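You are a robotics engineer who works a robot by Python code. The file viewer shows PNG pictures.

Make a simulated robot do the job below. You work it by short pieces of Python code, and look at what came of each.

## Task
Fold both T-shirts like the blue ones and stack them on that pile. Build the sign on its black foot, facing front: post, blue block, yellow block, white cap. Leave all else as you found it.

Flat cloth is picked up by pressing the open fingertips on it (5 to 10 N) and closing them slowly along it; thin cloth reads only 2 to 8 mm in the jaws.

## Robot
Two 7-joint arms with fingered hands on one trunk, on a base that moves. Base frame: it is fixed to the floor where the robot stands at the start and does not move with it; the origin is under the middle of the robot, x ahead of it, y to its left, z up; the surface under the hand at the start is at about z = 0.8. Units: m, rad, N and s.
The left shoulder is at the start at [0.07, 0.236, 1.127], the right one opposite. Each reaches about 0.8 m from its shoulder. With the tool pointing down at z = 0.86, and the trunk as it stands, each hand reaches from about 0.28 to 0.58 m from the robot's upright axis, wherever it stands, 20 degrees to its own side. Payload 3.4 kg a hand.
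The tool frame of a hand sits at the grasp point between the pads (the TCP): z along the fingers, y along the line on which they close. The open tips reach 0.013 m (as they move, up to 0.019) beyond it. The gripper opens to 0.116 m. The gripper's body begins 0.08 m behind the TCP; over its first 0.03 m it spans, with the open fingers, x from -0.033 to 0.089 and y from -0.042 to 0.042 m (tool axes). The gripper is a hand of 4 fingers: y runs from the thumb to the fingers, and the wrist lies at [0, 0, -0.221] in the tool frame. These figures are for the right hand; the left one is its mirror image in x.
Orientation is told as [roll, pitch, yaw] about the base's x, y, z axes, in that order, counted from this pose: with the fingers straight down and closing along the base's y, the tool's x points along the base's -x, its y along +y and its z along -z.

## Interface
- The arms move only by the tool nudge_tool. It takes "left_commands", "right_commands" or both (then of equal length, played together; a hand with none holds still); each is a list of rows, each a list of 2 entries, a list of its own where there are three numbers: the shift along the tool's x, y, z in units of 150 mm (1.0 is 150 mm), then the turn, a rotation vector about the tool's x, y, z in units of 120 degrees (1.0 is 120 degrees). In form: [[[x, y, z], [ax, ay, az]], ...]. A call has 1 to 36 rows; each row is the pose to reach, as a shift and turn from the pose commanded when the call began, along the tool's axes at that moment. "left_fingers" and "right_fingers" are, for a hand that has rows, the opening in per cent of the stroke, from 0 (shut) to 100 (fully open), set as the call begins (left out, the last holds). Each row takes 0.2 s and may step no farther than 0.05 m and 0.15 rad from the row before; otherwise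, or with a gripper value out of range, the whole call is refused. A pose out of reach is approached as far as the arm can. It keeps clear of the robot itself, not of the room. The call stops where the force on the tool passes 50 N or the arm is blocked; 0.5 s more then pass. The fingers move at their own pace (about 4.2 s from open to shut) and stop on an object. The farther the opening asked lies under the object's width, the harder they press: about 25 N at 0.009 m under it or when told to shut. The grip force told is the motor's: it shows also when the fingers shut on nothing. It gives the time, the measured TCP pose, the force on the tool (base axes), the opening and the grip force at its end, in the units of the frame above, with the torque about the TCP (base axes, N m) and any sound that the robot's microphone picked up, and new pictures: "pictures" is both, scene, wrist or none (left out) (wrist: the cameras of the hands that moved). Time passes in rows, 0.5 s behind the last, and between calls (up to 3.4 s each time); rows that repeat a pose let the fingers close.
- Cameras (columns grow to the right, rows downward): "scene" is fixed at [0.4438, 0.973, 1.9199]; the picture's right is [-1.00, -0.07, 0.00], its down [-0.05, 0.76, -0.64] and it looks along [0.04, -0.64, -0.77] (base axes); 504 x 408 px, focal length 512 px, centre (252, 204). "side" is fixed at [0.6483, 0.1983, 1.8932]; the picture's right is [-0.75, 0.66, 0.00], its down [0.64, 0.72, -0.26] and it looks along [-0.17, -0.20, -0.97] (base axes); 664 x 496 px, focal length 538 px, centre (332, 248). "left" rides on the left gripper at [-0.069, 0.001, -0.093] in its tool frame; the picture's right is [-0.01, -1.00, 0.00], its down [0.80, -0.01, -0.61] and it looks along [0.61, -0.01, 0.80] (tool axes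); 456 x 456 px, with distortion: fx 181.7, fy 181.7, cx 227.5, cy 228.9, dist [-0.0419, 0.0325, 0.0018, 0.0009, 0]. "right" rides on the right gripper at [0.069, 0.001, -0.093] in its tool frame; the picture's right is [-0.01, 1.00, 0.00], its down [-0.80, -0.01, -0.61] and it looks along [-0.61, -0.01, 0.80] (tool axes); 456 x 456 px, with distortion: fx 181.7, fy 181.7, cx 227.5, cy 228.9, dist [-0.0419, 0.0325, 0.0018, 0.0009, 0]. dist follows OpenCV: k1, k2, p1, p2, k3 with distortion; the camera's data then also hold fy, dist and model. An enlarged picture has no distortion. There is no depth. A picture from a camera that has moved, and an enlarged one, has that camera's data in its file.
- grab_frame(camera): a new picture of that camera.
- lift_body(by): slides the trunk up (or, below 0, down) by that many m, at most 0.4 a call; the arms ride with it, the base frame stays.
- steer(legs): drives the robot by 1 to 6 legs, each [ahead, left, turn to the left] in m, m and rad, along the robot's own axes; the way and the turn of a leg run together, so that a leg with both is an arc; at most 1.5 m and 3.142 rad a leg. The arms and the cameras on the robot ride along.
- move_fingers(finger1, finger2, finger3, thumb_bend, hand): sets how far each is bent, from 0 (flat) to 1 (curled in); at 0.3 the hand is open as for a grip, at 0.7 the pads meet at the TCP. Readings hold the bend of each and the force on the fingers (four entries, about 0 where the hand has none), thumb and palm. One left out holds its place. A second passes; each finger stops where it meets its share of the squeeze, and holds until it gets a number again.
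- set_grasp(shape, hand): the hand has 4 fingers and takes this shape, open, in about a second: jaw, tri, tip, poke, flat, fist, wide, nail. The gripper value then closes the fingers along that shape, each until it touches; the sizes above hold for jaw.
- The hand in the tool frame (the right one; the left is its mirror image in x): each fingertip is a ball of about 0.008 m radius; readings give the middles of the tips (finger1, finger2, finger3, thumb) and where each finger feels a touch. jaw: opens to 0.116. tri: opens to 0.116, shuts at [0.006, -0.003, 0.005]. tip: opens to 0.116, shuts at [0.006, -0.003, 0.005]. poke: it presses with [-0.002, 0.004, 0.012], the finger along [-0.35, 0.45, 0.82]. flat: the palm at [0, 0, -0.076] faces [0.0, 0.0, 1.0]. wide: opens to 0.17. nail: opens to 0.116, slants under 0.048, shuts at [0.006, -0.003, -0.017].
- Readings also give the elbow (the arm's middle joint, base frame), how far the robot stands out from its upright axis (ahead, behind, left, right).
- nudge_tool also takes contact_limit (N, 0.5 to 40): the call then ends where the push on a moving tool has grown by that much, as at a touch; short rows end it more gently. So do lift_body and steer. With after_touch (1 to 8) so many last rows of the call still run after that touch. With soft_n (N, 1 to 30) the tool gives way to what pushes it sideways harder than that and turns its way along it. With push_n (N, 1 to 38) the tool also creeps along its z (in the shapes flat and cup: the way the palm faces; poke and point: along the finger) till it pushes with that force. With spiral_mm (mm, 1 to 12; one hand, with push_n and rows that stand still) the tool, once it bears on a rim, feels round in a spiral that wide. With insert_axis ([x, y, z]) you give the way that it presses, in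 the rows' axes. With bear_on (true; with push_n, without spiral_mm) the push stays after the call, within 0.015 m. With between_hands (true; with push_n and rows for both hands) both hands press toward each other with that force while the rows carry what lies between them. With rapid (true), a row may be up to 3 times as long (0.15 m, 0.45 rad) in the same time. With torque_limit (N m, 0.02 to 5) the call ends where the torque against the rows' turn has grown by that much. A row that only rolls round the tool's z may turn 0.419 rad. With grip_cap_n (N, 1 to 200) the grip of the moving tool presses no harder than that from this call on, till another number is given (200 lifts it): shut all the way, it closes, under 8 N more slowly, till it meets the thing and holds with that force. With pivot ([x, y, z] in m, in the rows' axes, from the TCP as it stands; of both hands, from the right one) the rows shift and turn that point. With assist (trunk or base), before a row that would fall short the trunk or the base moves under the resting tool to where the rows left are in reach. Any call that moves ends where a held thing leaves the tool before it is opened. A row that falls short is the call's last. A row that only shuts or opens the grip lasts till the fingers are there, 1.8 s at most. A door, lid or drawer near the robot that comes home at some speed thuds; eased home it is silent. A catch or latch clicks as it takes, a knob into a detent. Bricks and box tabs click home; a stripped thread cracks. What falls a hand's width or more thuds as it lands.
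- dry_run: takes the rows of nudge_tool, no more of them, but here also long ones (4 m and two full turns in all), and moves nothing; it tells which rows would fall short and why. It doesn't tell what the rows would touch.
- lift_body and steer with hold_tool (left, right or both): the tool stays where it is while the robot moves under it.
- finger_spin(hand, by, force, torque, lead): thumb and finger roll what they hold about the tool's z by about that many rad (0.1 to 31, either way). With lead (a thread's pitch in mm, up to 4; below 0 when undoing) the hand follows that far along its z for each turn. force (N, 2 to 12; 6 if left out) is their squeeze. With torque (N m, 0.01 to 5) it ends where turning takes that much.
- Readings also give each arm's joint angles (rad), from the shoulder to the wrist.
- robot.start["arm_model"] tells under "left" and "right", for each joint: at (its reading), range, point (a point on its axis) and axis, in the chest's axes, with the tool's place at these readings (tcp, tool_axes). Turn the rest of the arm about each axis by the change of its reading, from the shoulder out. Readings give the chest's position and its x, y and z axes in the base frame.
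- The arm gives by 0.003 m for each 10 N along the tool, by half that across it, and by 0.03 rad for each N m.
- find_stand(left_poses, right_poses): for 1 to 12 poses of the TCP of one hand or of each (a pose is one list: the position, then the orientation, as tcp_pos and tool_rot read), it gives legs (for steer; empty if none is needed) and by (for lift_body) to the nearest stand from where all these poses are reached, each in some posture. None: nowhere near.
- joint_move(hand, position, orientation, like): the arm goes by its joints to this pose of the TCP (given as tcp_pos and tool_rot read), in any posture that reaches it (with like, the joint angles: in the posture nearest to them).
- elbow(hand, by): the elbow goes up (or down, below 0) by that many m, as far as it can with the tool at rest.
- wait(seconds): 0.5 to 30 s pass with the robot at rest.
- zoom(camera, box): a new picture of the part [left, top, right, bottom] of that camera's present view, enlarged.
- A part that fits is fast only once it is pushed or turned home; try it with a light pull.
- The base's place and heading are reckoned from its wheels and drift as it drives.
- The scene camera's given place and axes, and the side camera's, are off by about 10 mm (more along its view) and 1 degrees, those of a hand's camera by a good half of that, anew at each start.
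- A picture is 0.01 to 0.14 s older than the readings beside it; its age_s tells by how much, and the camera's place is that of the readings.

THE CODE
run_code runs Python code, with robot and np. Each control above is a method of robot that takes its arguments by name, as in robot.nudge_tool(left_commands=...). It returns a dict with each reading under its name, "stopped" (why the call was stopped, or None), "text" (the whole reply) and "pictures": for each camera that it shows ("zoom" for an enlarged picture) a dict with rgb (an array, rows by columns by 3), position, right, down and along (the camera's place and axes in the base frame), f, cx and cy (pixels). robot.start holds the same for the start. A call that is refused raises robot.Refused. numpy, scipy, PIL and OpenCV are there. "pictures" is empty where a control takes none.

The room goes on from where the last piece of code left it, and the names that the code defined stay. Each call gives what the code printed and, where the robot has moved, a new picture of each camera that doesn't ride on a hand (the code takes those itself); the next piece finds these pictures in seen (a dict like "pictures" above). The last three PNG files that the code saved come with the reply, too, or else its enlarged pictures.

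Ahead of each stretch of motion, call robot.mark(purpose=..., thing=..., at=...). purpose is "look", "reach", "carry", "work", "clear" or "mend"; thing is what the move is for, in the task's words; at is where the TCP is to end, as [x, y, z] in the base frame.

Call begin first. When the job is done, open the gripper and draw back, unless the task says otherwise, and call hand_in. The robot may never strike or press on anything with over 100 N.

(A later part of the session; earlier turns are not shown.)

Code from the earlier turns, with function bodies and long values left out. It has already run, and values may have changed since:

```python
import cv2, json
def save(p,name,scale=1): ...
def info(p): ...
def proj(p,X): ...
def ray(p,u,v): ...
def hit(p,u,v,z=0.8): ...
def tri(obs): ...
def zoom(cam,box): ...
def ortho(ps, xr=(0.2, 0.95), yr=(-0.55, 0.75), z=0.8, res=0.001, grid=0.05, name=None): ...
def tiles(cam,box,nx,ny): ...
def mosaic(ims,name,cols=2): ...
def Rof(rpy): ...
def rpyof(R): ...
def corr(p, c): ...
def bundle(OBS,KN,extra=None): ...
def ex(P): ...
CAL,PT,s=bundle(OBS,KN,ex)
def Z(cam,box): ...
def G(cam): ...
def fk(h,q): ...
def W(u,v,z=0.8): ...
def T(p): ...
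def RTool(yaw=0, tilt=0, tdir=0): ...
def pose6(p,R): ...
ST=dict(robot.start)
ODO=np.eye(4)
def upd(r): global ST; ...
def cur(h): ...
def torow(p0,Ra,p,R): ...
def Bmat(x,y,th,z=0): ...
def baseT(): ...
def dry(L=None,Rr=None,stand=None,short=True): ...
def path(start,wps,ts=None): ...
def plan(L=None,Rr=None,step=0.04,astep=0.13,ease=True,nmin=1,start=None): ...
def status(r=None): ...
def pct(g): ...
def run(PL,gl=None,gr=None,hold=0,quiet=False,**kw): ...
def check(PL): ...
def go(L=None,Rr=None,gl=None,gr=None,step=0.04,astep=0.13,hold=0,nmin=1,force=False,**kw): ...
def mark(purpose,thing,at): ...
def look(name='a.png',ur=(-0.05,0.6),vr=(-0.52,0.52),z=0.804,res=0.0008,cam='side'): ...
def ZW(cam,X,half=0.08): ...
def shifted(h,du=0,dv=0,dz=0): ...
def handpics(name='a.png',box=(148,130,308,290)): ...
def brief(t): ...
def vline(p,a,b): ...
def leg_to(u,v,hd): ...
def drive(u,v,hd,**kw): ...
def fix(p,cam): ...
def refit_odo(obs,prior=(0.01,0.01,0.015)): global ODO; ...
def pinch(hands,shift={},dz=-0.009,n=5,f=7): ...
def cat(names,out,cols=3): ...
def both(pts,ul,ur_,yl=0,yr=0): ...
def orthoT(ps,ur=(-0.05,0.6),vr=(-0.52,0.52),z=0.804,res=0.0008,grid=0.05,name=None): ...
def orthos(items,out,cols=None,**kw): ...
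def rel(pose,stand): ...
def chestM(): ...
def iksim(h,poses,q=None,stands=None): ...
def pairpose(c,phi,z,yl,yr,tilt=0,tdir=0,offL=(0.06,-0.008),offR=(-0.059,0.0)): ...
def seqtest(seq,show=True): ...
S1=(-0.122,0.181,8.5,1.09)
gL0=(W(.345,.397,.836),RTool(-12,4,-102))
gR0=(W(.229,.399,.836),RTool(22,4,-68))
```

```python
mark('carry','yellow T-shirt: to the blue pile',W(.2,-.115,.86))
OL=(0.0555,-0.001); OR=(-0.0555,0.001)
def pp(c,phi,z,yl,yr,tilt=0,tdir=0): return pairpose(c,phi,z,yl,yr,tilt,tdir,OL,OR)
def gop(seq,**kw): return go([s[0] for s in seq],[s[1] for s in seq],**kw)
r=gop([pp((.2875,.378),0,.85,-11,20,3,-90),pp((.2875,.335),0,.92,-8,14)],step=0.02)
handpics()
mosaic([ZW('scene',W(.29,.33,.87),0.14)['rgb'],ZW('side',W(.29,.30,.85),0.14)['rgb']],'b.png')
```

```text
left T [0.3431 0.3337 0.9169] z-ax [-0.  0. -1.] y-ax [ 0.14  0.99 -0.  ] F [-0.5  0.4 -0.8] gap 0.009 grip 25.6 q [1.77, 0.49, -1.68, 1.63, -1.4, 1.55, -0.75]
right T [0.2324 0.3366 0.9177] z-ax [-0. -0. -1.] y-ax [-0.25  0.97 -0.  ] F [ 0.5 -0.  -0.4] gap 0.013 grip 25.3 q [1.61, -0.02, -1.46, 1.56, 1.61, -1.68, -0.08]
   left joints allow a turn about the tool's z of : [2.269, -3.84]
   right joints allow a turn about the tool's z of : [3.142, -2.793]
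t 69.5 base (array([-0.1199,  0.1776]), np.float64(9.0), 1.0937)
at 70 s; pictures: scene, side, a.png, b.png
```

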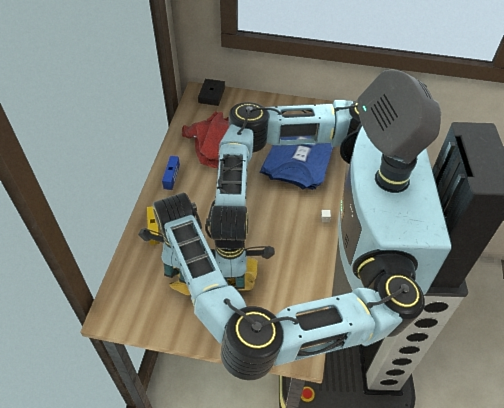

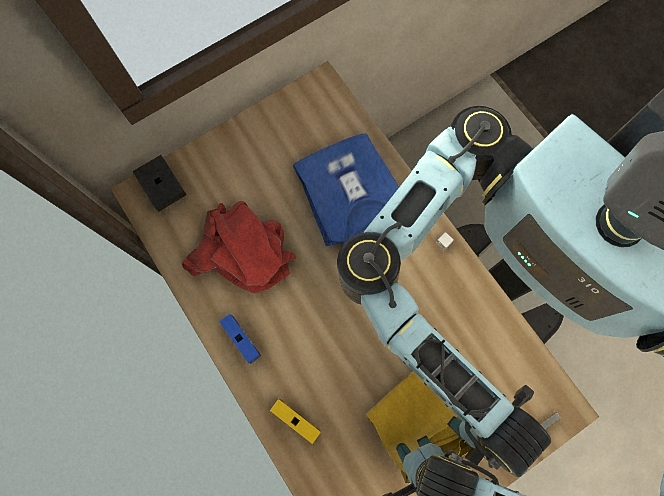

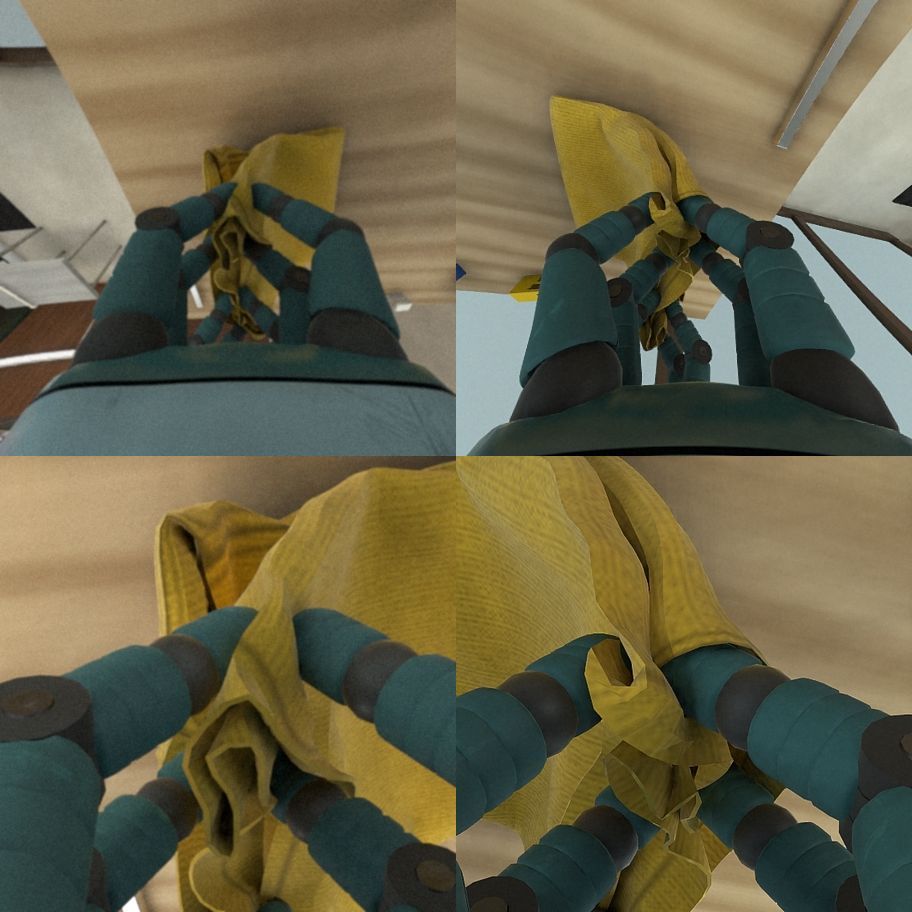

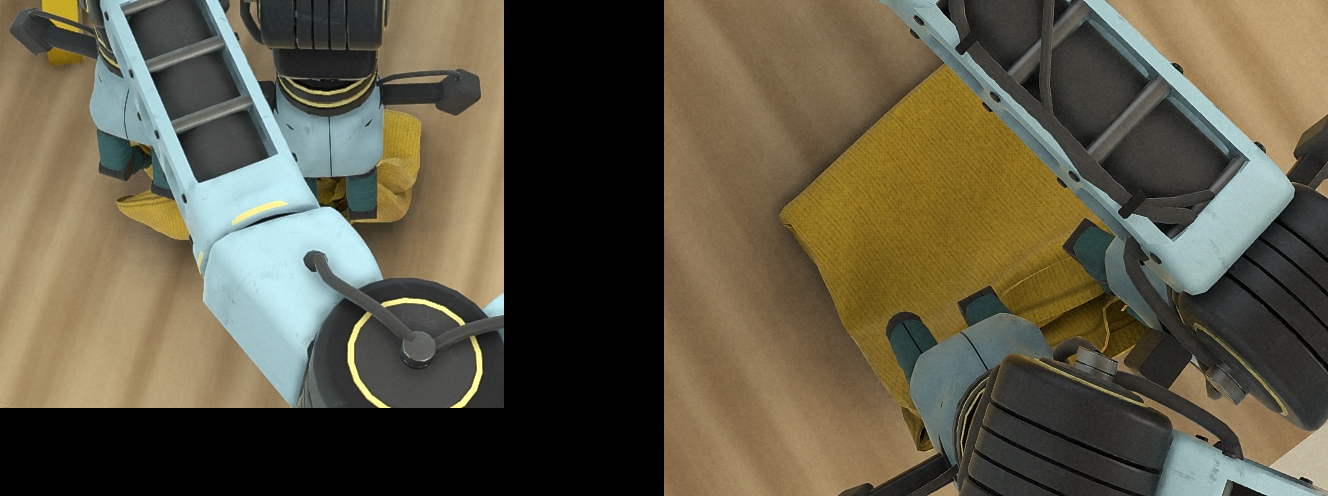

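```python
mosaic([Z('right',[165,255,265,365])['rgb'],Z('left',[170,200,290,350])['rgb'],Z('scene',[155,250,225,307])['rgb'],Z('scene',[205,245,275,302])['rgb']],'a.png')
```

```text
at 70 s; pictures: a.png
```

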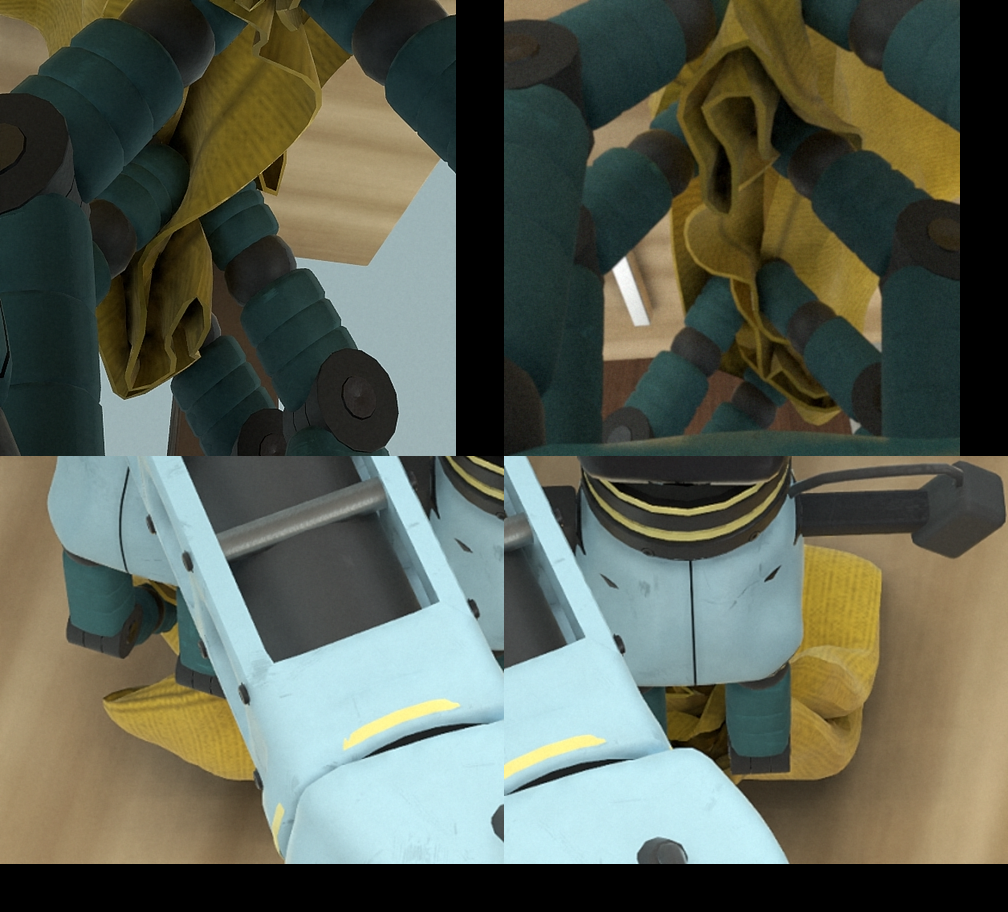

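```python
a=Z('left',[148,130,308,290]); b=Z('scene',[155,250,225,307])
X,e=tri([(a,163,62),(b,104,246)]); print(T(X),e)
mosaic([Z('left',[185,135,265,215])['rgb'],Z('left',[185,215,265,295])['rgb'],Z('right',[210,170,290,250])['rgb'],Z('right',[200,225,290,315])['rgb']],'a.png')
```

```text
[0.37980285 0.34709099 0.87062427] [array([0.7, 0.7]), array([-0.7,  0.4])]
at 70 s; pictures: a.png
```

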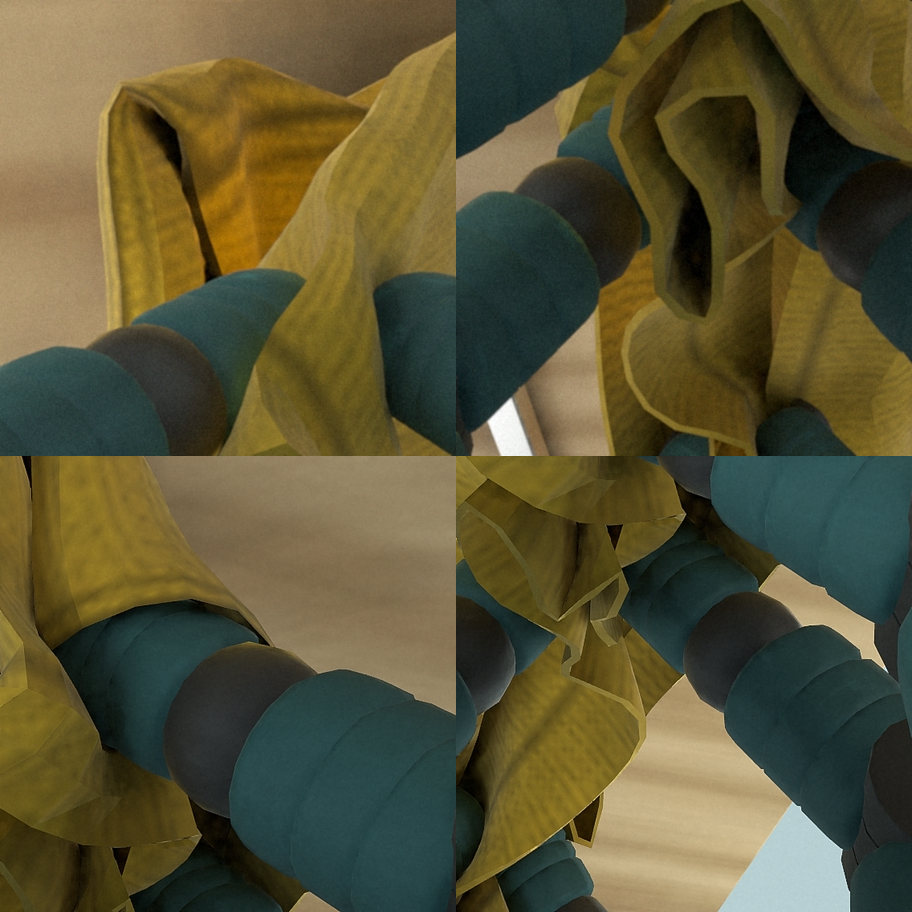

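```python
r=upd(robot.lift_body(by=0.145)); status(r)
mosaic([ZW('scene',W(.29,.33,.96),0.16)['rgb'],G('left')['rgb'],G('right')['rgb']],'b.png',3)
```

```text
left T [0.3435 0.3341 1.0617] z-ax [-0.  0. -1.] y-ax [ 0.14  0.99 -0.  ] F [-0.1  0.5 -1. ] gap 0.009 grip 25.0 q [1.77, 0.5, -1.68, 1.63, -1.4, 1.55, -0.75]
right T [0.2329 0.3361 1.0623] z-ax [-0. -0. -1.] y-ax [-0.25  0.97 -0.  ] F [-0.3 -0.1 -0.5] gap 0.013 grip 25.2 q [1.61, -0.02, -1.46, 1.56, 1.61, -1.68, -0.08]
t 72.0 base (array([-0.1199,  0.1776]), np.float64(9.0), 1.2392)
at 73 s; pictures: scene, side, b.png
```

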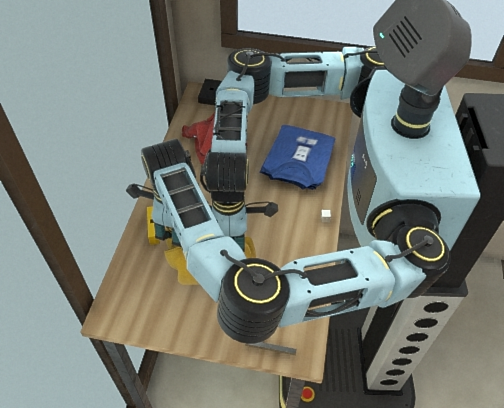

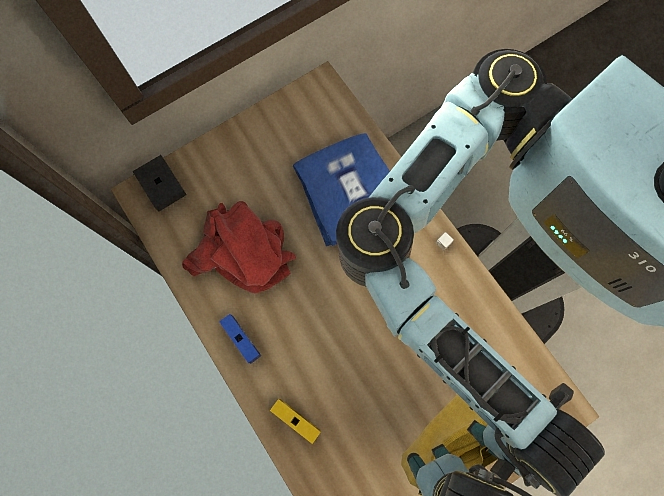

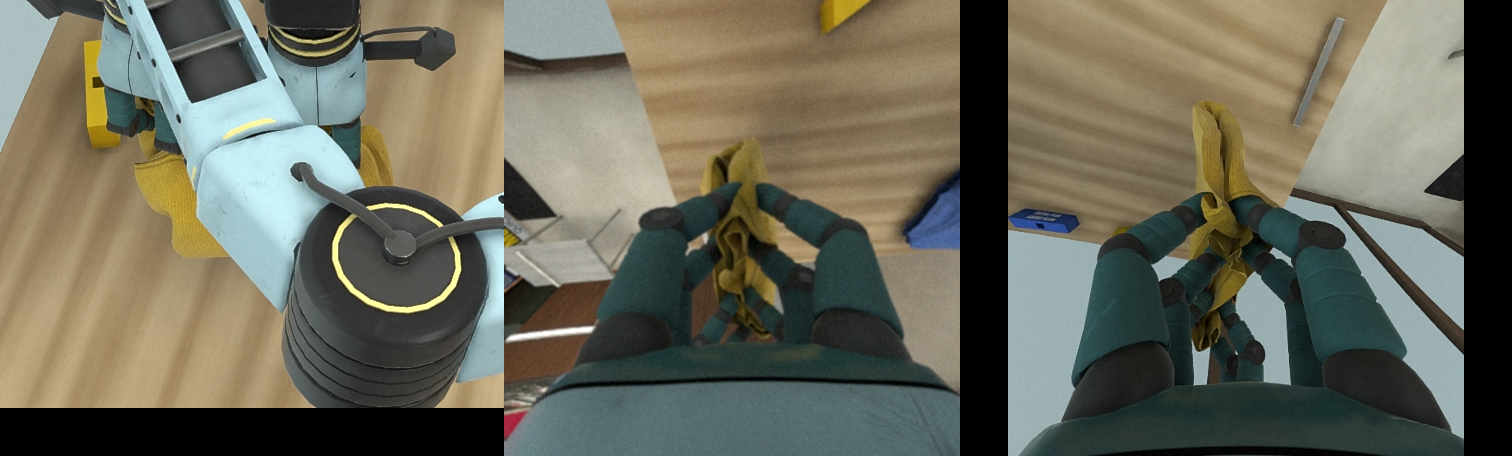

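```python
drive(-0.225,0.03,0)
seq=[pp((.195,.06),40,1.06,33,40),pp((.185,-.02),90,1.06,78,74,8,-90),pp((.16,-.10),135,1.06,118,106,16,-95),pp((.14,-.17),173,1.055,150,133,24,-97)]
PL=plan([s[0] for s in seq],[s[1] for s in seq],step=0.025,astep=0.1); print(len(PL['left']),check(PL))
for h in PL:
    o=iksim(h,PL[h][::4]+[PL[h][-1]]); print(h,[np.round(x[1],2).tolist() for x in o])
```

```text
leg [-0.116 -0.139 -0.157]
left T [0.2593 0.1109 1.0619] z-ax [-0.  0. -1.] y-ax [0.3  0.95 0.  ] F [-0.4 -0.7  0. ] gap 0.009 grip 25.6 q [1.77, 0.49, -1.68, 1.63, -1.4, 1.55, -0.74]
right T [0.15   0.1311 1.0628] z-ax [-0. -0. -1.] y-ax [-0.08  1.    0.  ] F [-0.   0.2 -0.3] gap 0.013 grip 24.7 q [1.61, -0.02, -1.46, 1.56, 1.6, -1.68, -0.08]
t 75.8 base (array([-0.2217,  0.0334]), np.float64(0.07), 1.2392)
31 every row is in reach
left [[0.1, 0.37, 1.29], [0.1, 0.37, 1.29], [0.1, 0.37, 1.29], [0.1, 0.37, 1.3], [0.1, 0.36, 1.3], [0.11, 0.34, 1.31], [0.11, 0.3, 1.31], [0.12, 0.25, 1.31], [0.11, 0.23, 1.31]]
right [[0.12, -0.18, 1.25], [0.12, -0.22, 1.25], [0.12, -0.27, 1.24], [0.1, -0.31, 1.24], [0.09, -0.33, 1.25], [0.08, -0.35, 1.25], [0.08, -0.36, 1.25], [0.07, -0.36, 1.25], [0.07, -0.36, 1.25]]
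at 76 s; pictures: scene, side
```

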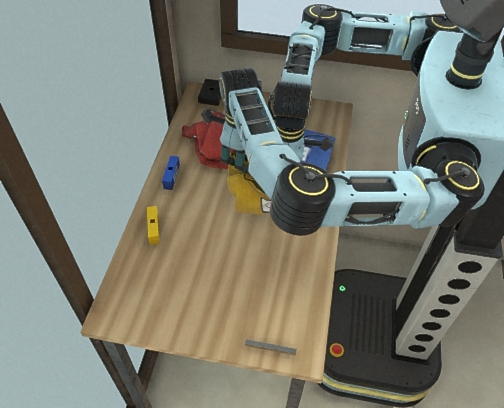

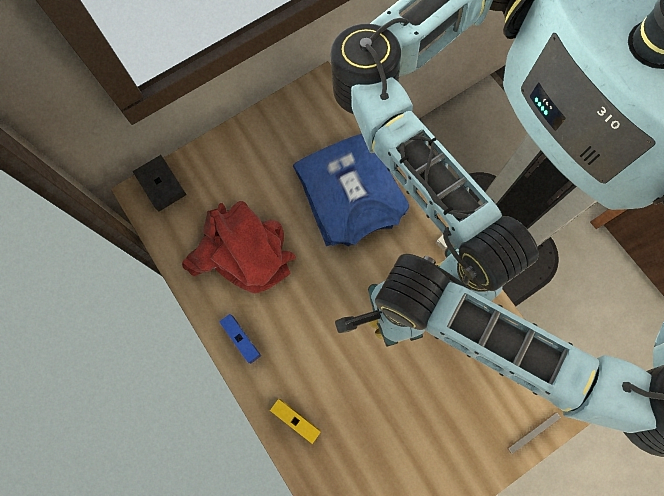

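```python
def overlay(p,names,extra=None):
    im=p['rgb'].copy()
    for n in names:
        uv=proj(p,PT[n])
        if np.all(np.isfinite(uv)): cv2.circle(im,(int(round(uv[0])),int(round(uv[1]))),2,(255,0,0),-1)
    return im
a=ZW('right',PT['b_hole'],0.08); b=ZW('right',PT['y_hole'],0.08); c=ZW('left',PT['cap'],0.06); d=ZW('left',(PT['p_fr']+PT['p_nr'])/2,0.08)
mosaic([overlay(p,PT) for p in (a,b,c,d)],'a.png')
mosaic([ZW('scene',W(.2,.12,.95),0.13)['rgb'],G('left')['rgb'],G('right')['rgb']],'b.png',3)
```

```text
at 79 s; pictures: a.png, b.png
```

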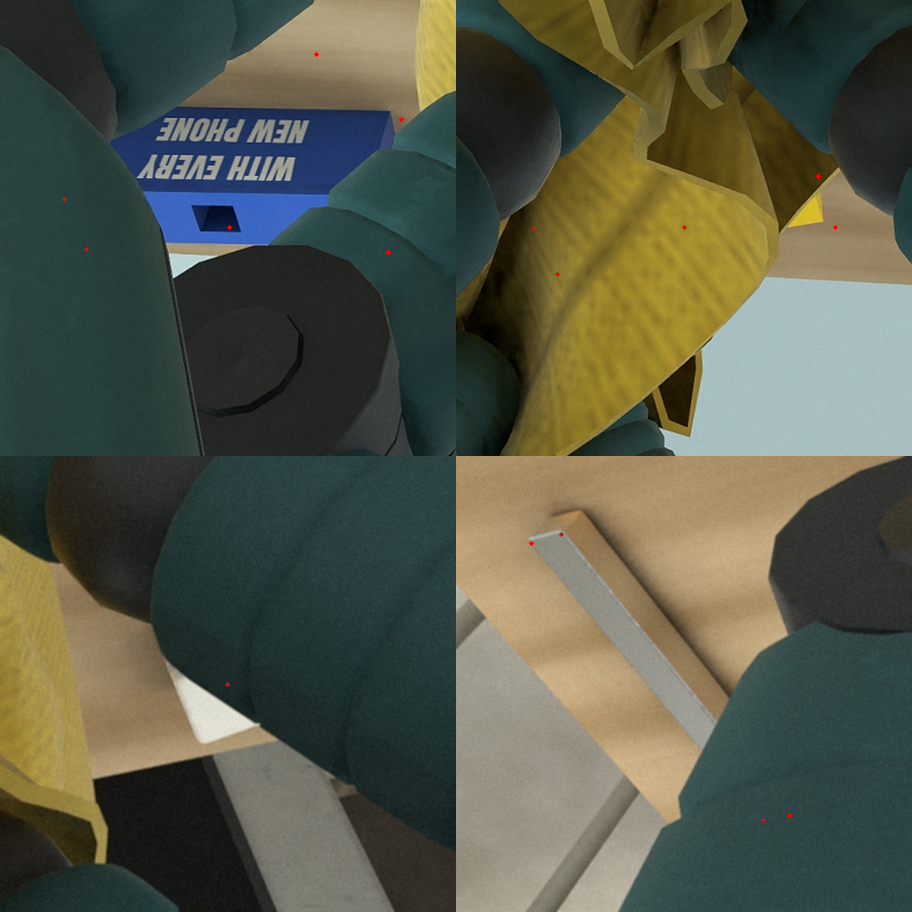

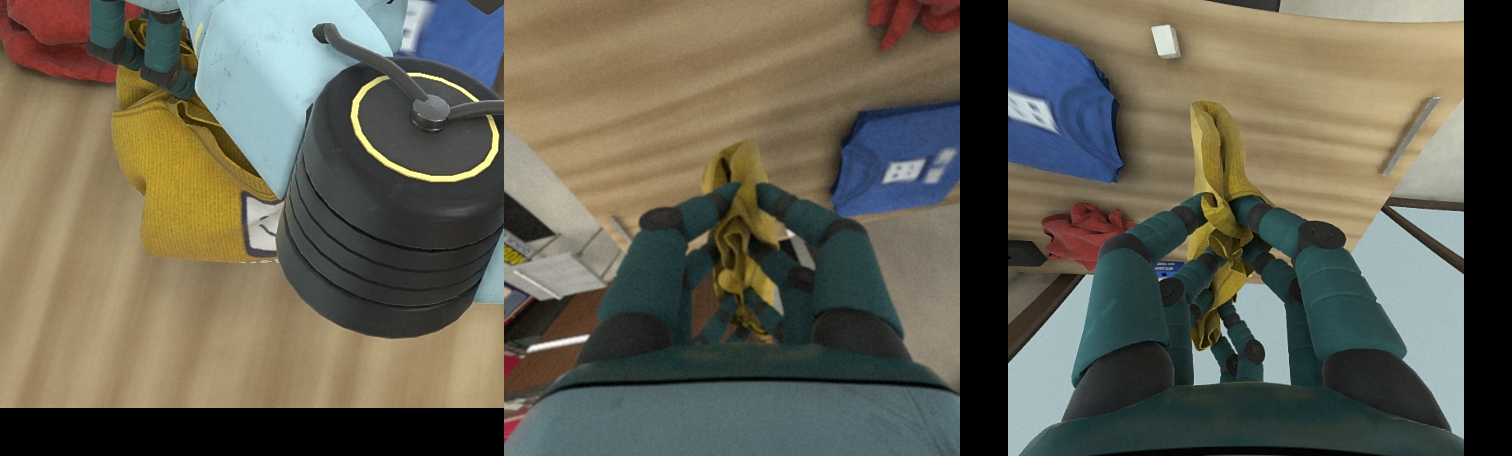

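```python
refit_odo([(a,216,219,PT['b_hole']),(a,390,111,PT['b_nlb']),(b,367,222,PT['y_fl']),(d,74,82,PT['p_fl']),(d,105,74,PT['p_fr'])])
r=gop(seq,step=0.025,astep=0.1)
print(T(ODO[:3,:3]@ST['right_elbow']+ODO[:3,3]))
mosaic([ZW('scene',W(.14,-.17,.95),0.16)['rgb'],ZW('side',W(.14,-.19,.92),0.16)['rgb'],G('left')['rgb'],G('right')['rgb']],'b.png',2)
```

```text
drift [ 0.002  -0.0008  0.0108] res px [-1.3  0.2 -1.3  0.9  1.5  1.7 -0.3  1.7 -0.3  0.1]
left T [ 0.0855 -0.1633  1.0551] z-ax [-0.05 -0.4  -0.91] y-ax [-0.49 -0.79  0.37] F [ 2.4  0.3 -0.9] gap 0.0086 grip 25.2 q [1.85, -0.04, -1.71, 1.74, -1.34, 0.96, 2.79]
right T [ 0.1947 -0.179   1.0546] z-ax [-0.05 -0.4  -0.91] y-ax [-0.73 -0.61  0.31] F [-2.5  0.4  0. ] gap 0.013 grip 25.4 q [1.9, 0.7, -1.87, 1.97, 1.67, -1.81, -2.67]
   left joints allow a turn about the tool's z of : [5.76, -0.175]
   right joints allow a turn about the tool's z of : [5.76, -0.175]
t 85.2 base (array([-0.2185,  0.0297]), np.float64(0.68), 1.2389)
[ 0.07186809 -0.3611599   1.304     ]
at 86 s; pictures: scene, side, b.png
```

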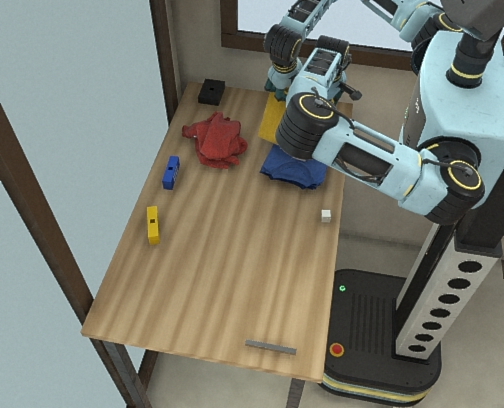

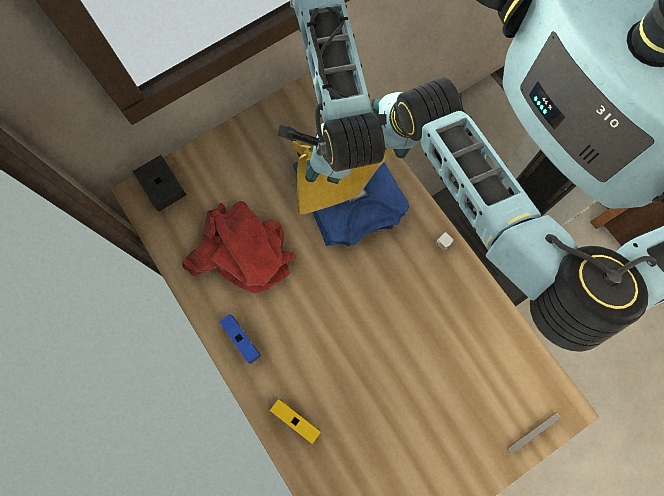

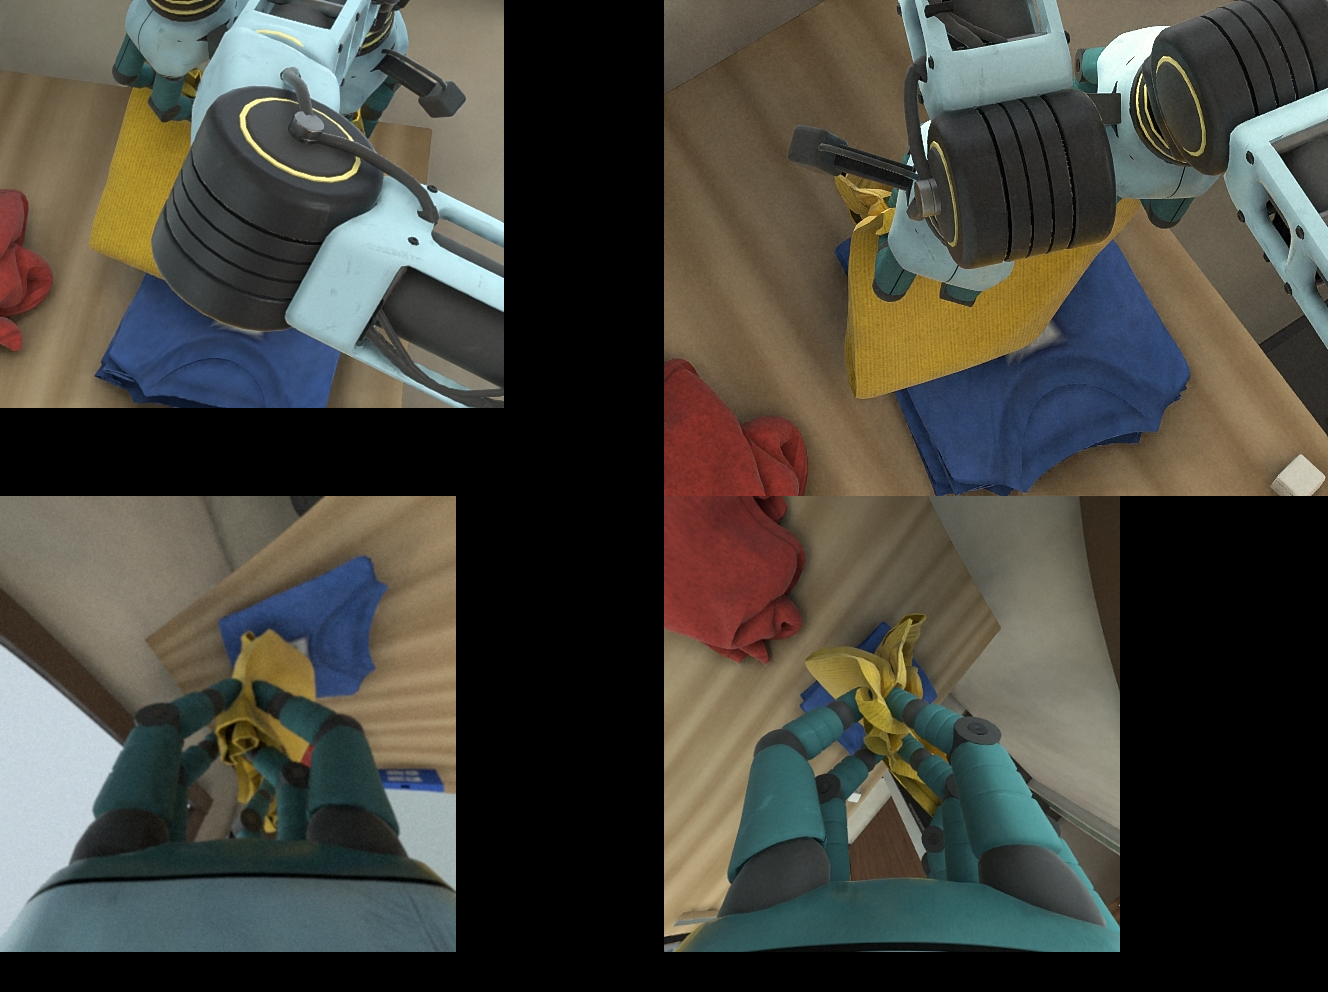

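```python
sc=ZW('scene',W(.14,-.17,.95),0.16); sd=ZW('side',W(.14,-.19,.92),0.16); gl=Z('left',[190,90,350,250]); gr=Z('right',[120,90,280,250])
X,e=tri([(sc,91,246),(sd,193,398)]); print(T(X),e)
for p in (sd,): print(T(hit(p,376,335,X[2])), T(hit(p,330,358,X[2])))
mosaic([gl['rgb'],gr['rgb'],Z('left',[170,190,290,350])['rgb']],'a.png',3)
```

```text
[ 0.26393579 -0.16653579  0.88450591] [array([0.2, 0. ]), array([-0.2,  0.1])]
[ 0.14153165 -0.13609303  0.88450591] [ 0.17525066 -0.13973425  0.88450591]
at 87 s; pictures: a.png
```

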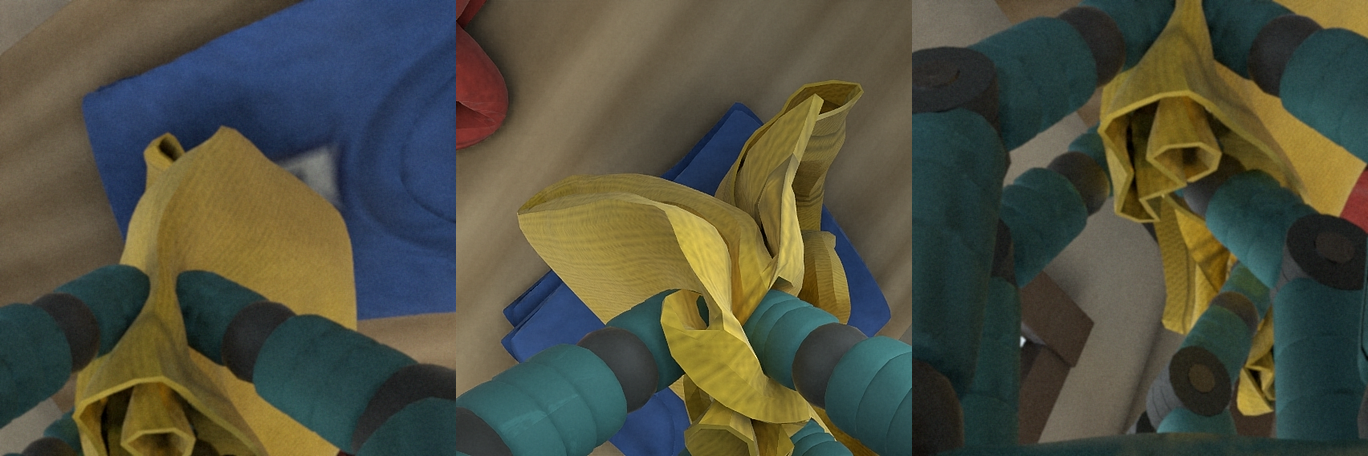

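```python
g1=Z('right',[200,100,300,200]); g2=Z('right',[200,190,320,340]); g3=Z('left',[215,110,325,220]); g4=Z('left',[205,220,325,350])
s1=Z('side',[275,120,375,220]); s2=Z('scene',[255,70,345,150])
mosaic([g1['rgb'],g2['rgb'],g3['rgb'],g4['rgb']],'a.png',2); mosaic([s1['rgb'],s2['rgb']],'b.png')
```

```text
at 87 s; pictures: a.png, b.png
```

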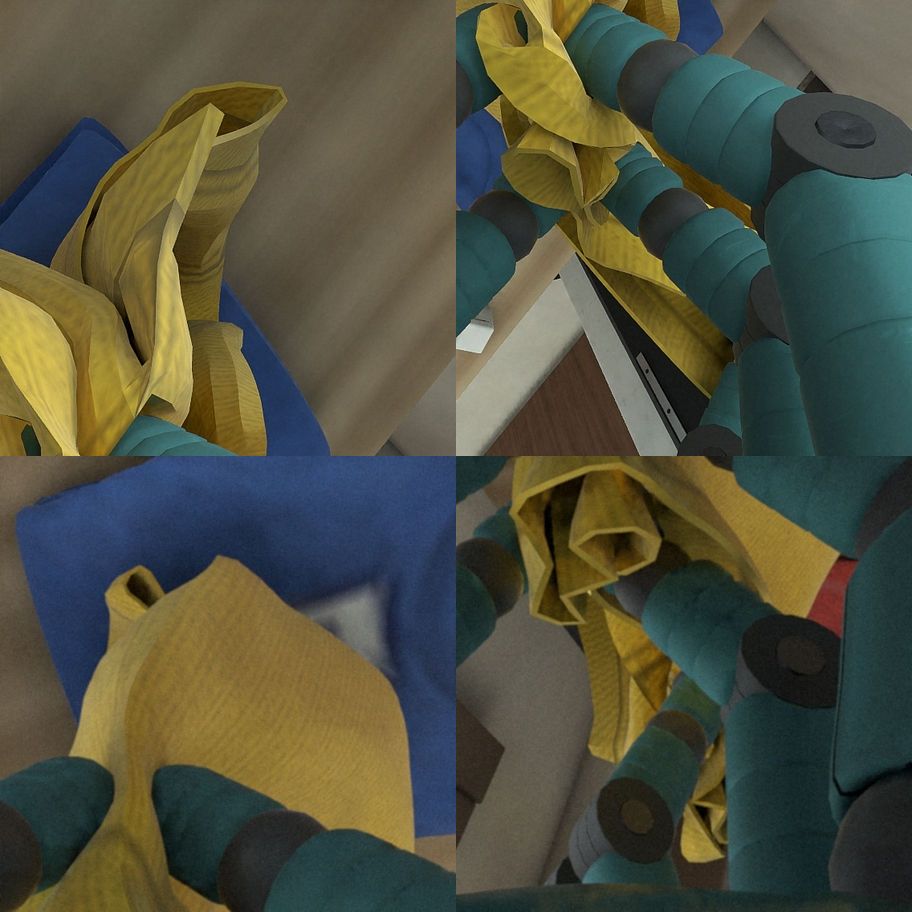

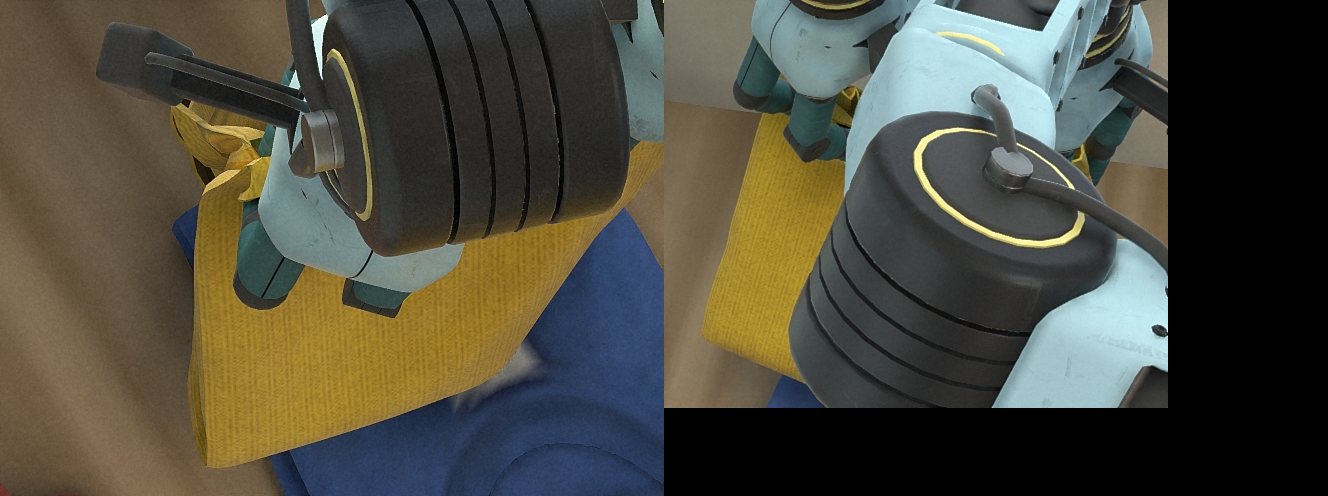

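```python
for pr_ in [((g1,283,95),(s1,170,105)),((g1,213,104),(s1,170,105))]:
    X,e=tri(list(pr_)); print(T(X),e)
o,d=ray(g3,137,119)
print([np.round(T(o+d*t),3) for t in (0.12,0.16,0.2,0.24,0.28)])
o,d=ray(g3,218,100)
print([np.round(T(o+d*t),3) for t in (0.16,0.2,0.24,0.28)])
g5=Z('right',[120,100,340,320]); im=g5['rgb'].copy()
o,d=ray(g3,137,119)
for t in (0.12,0.16,0.2,0.24,0.28):
    u,v=proj(g5,o+d*t); cv2.circle(im,(int(u),int(v)),3,(255,0,0),-1)
im2=sd['rgb'].copy()
for t in (0.12,0.16,0.2,0.24,0.28):
    u,v=proj(sd,o+d*t); cv2.circle(im2,(int(u),int(v)),3,(255,0,0),-1)
o,d=ray(g3,218,100)
for t in (0.16,0.2,0.24,0.28):
    u,v=proj(sd,o+d*t); cv2.circle(im2,(int(u),int(v)),3,(0,255,0),-1)
mosaic([cv2.resize(im,None,fx=1.5,fy=1.5),im2],'a.png')
```

```text
[ 0.2392239  -0.20179563  1.11995022] [array([-43.2,  86.5]), array([-8.5, -7.4])]
[ 0.21301749 -0.25878491  0.98785065] [array([4.2, 1.7]), array([-1.5,  1.9])]
[array([ 0.046, -0.14 ,  1.024]), array([ 0.052, -0.156,  0.988]), array([ 0.059, -0.171,  0.951]), array([ 0.066, -0.187,  0.915]), array([ 0.072, -0.202,  0.879])]
[array([ 0.057, -0.142,  0.983]), array([ 0.064, -0.154,  0.946]), array([ 0.072, -0.166,  0.908]), array([ 0.079, -0.178,  0.871])]
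at 87 s; pictures: a.png
```

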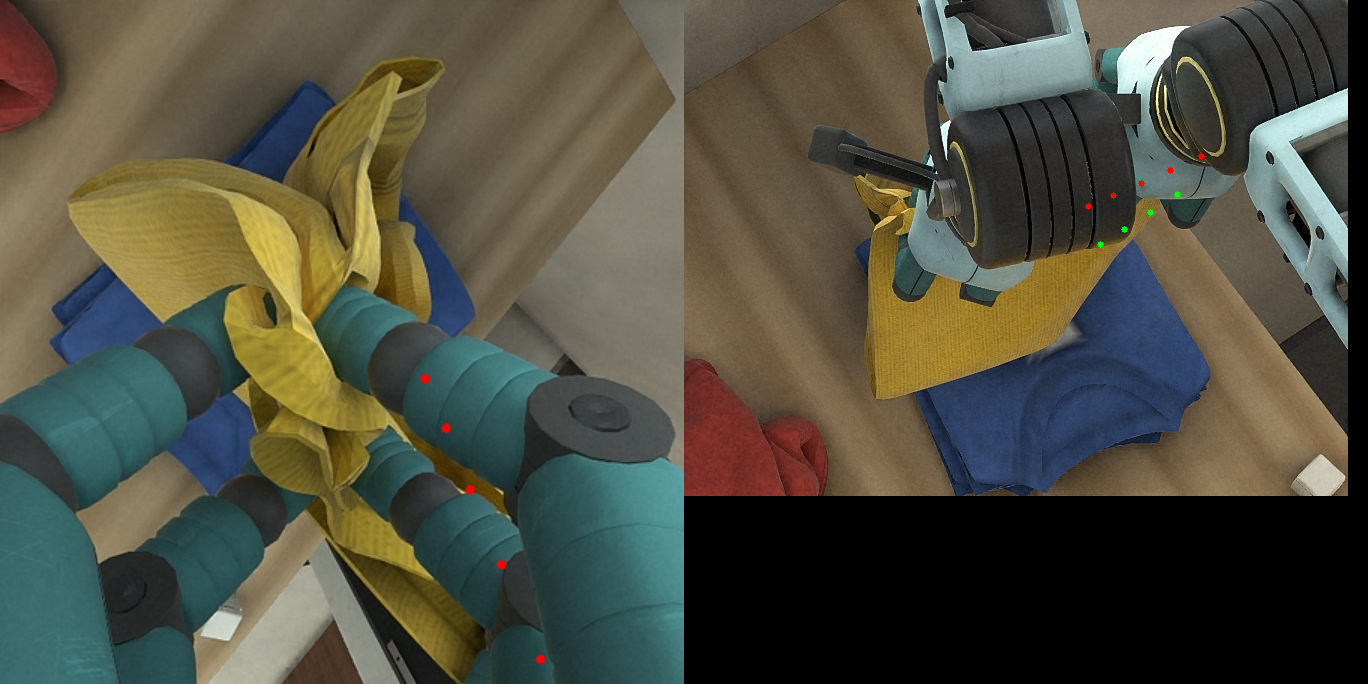

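```python
OL=(0.0545,-0.001); OR=(-0.0545,0.001)
seq=[pp((.108,-.275),173,1.035,150,132,29,-97),pp((.103,-.285),173,1.012,150,132,30,-97),pp((.112,-.25),173,.985,151,134,30,-97),pp((.13,-.18),173,.93,152,140,28,-97),pp((.142,-.113),173,.866,154,148,20,-97)]
PL=plan([s[0] for s in seq],[s[1] for s in seq],step=0.02,astep=0.1); print(len(PL['left']),check(PL))
for h in PL:
    o=iksim(h,PL[h][::2]+[PL[h][-1]]); print(h,[np.round(x[1],2).tolist() for x in o],[round(x[3],2) for x in o])
```

```text
20 every row is in reach
left [[0.11, 0.22, 1.31], [0.11, 0.18, 1.3], [0.1, 0.15, 1.29], [0.09, 0.13, 1.27], [0.1, 0.15, 1.27], [0.11, 0.17, 1.27], [0.11, 0.19, 1.26], [0.12, 0.21, 1.26], [0.12, 0.21, 1.25], [0.12, 0.22, 1.25], [0.12, 0.22, 1.25]] [np.float64(0.22), np.float64(0.21), np.float64(0.09), np.float64(-0.01), np.float64(0.05), np.float64(0.11), np.float64(0.1), np.float64(0.08), np.float64(0.07), np.float64(0.06), np.float64(0.06)]
right [[0.07, -0.37, 1.3], [0.05, -0.4, 1.3], [0.02, -0.42, 1.29], [0.01, -0.43, 1.28], [0.03, -0.42, 1.27], [0.06, -0.39, 1.27], [0.08, -0.36, 1.26], [0.1, -0.34, 1.24], [0.1, -0.32, 1.23], [0.11, -0.31, 1.21], [0.11, -0.3, 1.21]] [np.float64(0.19), np.float64(0.18), np.float64(0.16), np.float64(0.17), np.float64(0.23), np.float64(0.28), np.float64(0.3), np.float64(0.28), np.float64(0.24), np.float64(0.2), np.float64(0.18)]
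at 87 s; pictures: scene, side
```

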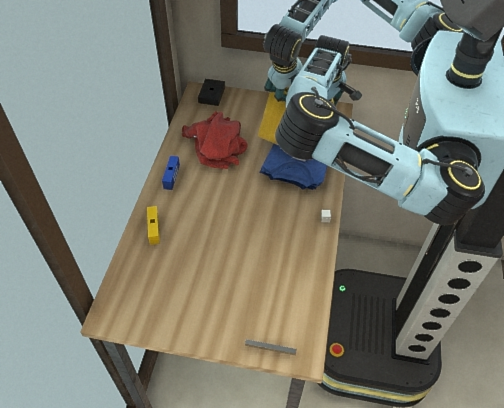

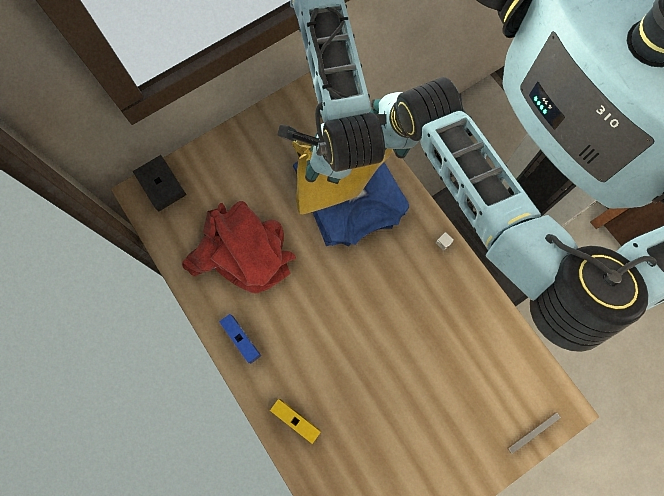

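```python
r=upd(robot.elbow(hand='right',by=0.08)); status(r)
def elb(h): return T(ODO[:3,:3]@ST[h+'_elbow']+ODO[:3,3])
print(elb('right'))
seq=[pp((.108,-.275),173,1.035,150,129,30,-97),pp((.103,-.283),173,1.012,150,129,31,-97),pp((.112,-.25),173,.985,151,132,31,-97),pp((.13,-.18),173,.93,152,138,28,-97),pp((.142,-.113),173,.866,154,145,20,-97)]
PL=plan([s[0] for s in seq],[s[1] for s in seq],step=0.02,astep=0.1); print(len(PL['left']),check(PL))
for h in PL:
    o=iksim(h,PL[h][::2]+[PL[h][-1]]); print(h,[np.round(x[1],2).tolist() for x in o],[float(round(x[3],2)) for x in o])
```

```text
left T [ 0.0855 -0.1636  1.0549] z-ax [-0.05 -0.4  -0.91] y-ax [-0.49 -0.79  0.37] F [ 2.1 -0.3 -1.2] gap 0.0086 grip 24.6 q [1.85, -0.04, -1.72, 1.74, -1.34, 0.96, 2.79]
right T [ 0.1954 -0.1797  1.0541] z-ax [-0.05 -0.4  -0.91] y-ax [-0.72 -0.62  0.31] F [-3.4  0.1  0.1] gap 0.013 grip 25.0 q [2.27, 0.53, -2.29, 1.96, 1.91, -1.5, -2.74]
t 88.2 base (array([-0.2185,  0.0297]), np.float64(0.68), 1.2399)
[ 0.05634044 -0.3250643   1.384     ]
20 every row is in reach
left [[0.11, 0.22, 1.31], [0.11, 0.18, 1.3], [0.1, 0.16, 1.29], [0.09, 0.13, 1.28], [0.1, 0.15, 1.27], [0.11, 0.17, 1.27], [0.12, 0.19, 1.26], [0.12, 0.21, 1.26], [0.12, 0.21, 1.25], [0.12, 0.22, 1.25], [0.12, 0.22, 1.25]] [0.22, 0.21, 0.1, 0.01, 0.07, 0.11, 0.09, 0.08, 0.07, 0.06, 0.06]
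right [[0.05, -0.33, 1.38], [0.04, -0.36, 1.38], [0.02, -0.38, 1.38], [0.02, -0.39, 1.37], [0.04, -0.37, 1.36], [0.07, -0.34, 1.35], [0.09, -0.32, 1.33], [0.1, -0.29, 1.31], [0.11, -0.28, 1.29], [0.12, -0.27, 1.28], [0.12, -0.26, 1.27]] [0.25, 0.19, 0.1, 0.02, 0.05, 0.1, 0.15, 0.18, 0.21, 0.23, 0.23]
at 88 s; pictures: scene, side
```

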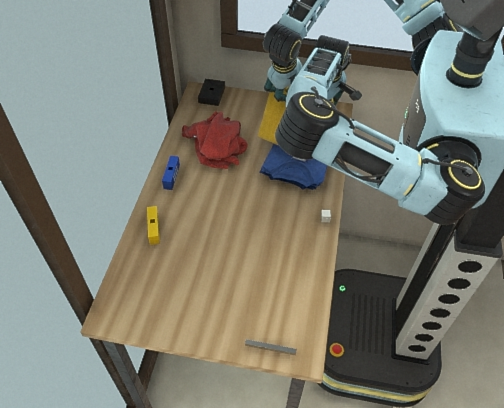

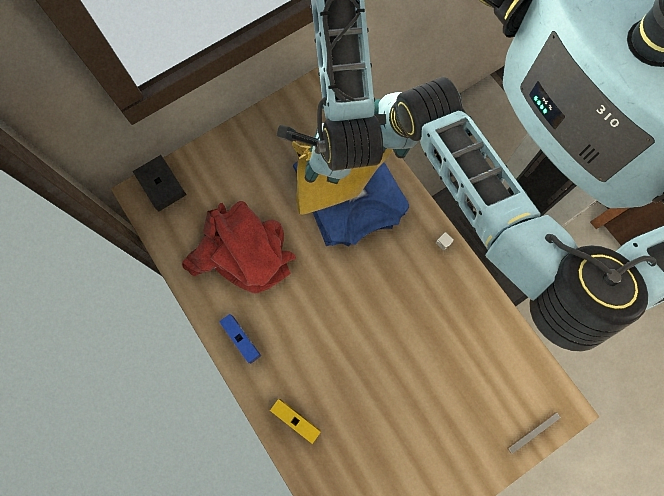

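```python
r=gop([pp((.110,-.262),173,1.04,150,129,29,-97),pp((.104,-.280),173,1.02,150,129,31,-97)],step=0.02,astep=0.1)
print(elb('right'))
def views(X,half=0.16,name='b.png'):
    v=[ZW('scene',X,half),ZW('side',X,half),G('left'),G('right')]; mosaic([p['rgb'] for p in v],name,2); return v
V=views(W(.13,-.25,.9))
```

```text
left T [ 0.0498 -0.2718  1.0207] z-ax [-0.07 -0.51 -0.86] y-ax [-0.48 -0.73  0.48] F [ 2.3  0.2 -0.9] gap 0.0088 grip 25.1 q [1.74, -0.38, -1.77, 1.44, -1.42, 0.8, 2.84]
right T [ 0.1577 -0.2868  1.0209] z-ax [-0.07 -0.51 -0.86] y-ax [-0.76 -0.53  0.38] F [-3.3 -0.2  0.6] gap 0.013 grip 24.8 q [2.14, 0.93, -2.29, 2.18, 1.54, -1.7, -2.69]
   left joints allow a turn about the tool's z of : [5.76, -0.175]
   right joints allow a turn about the tool's z of : [5.585, -0.175]
t 91.0 base (array([-0.2185,  0.0297]), np.float64(0.68), 1.2393)
[ 0.01777516 -0.41174601  1.321     ]
at 91 s; pictures: scene, side, b.png
```

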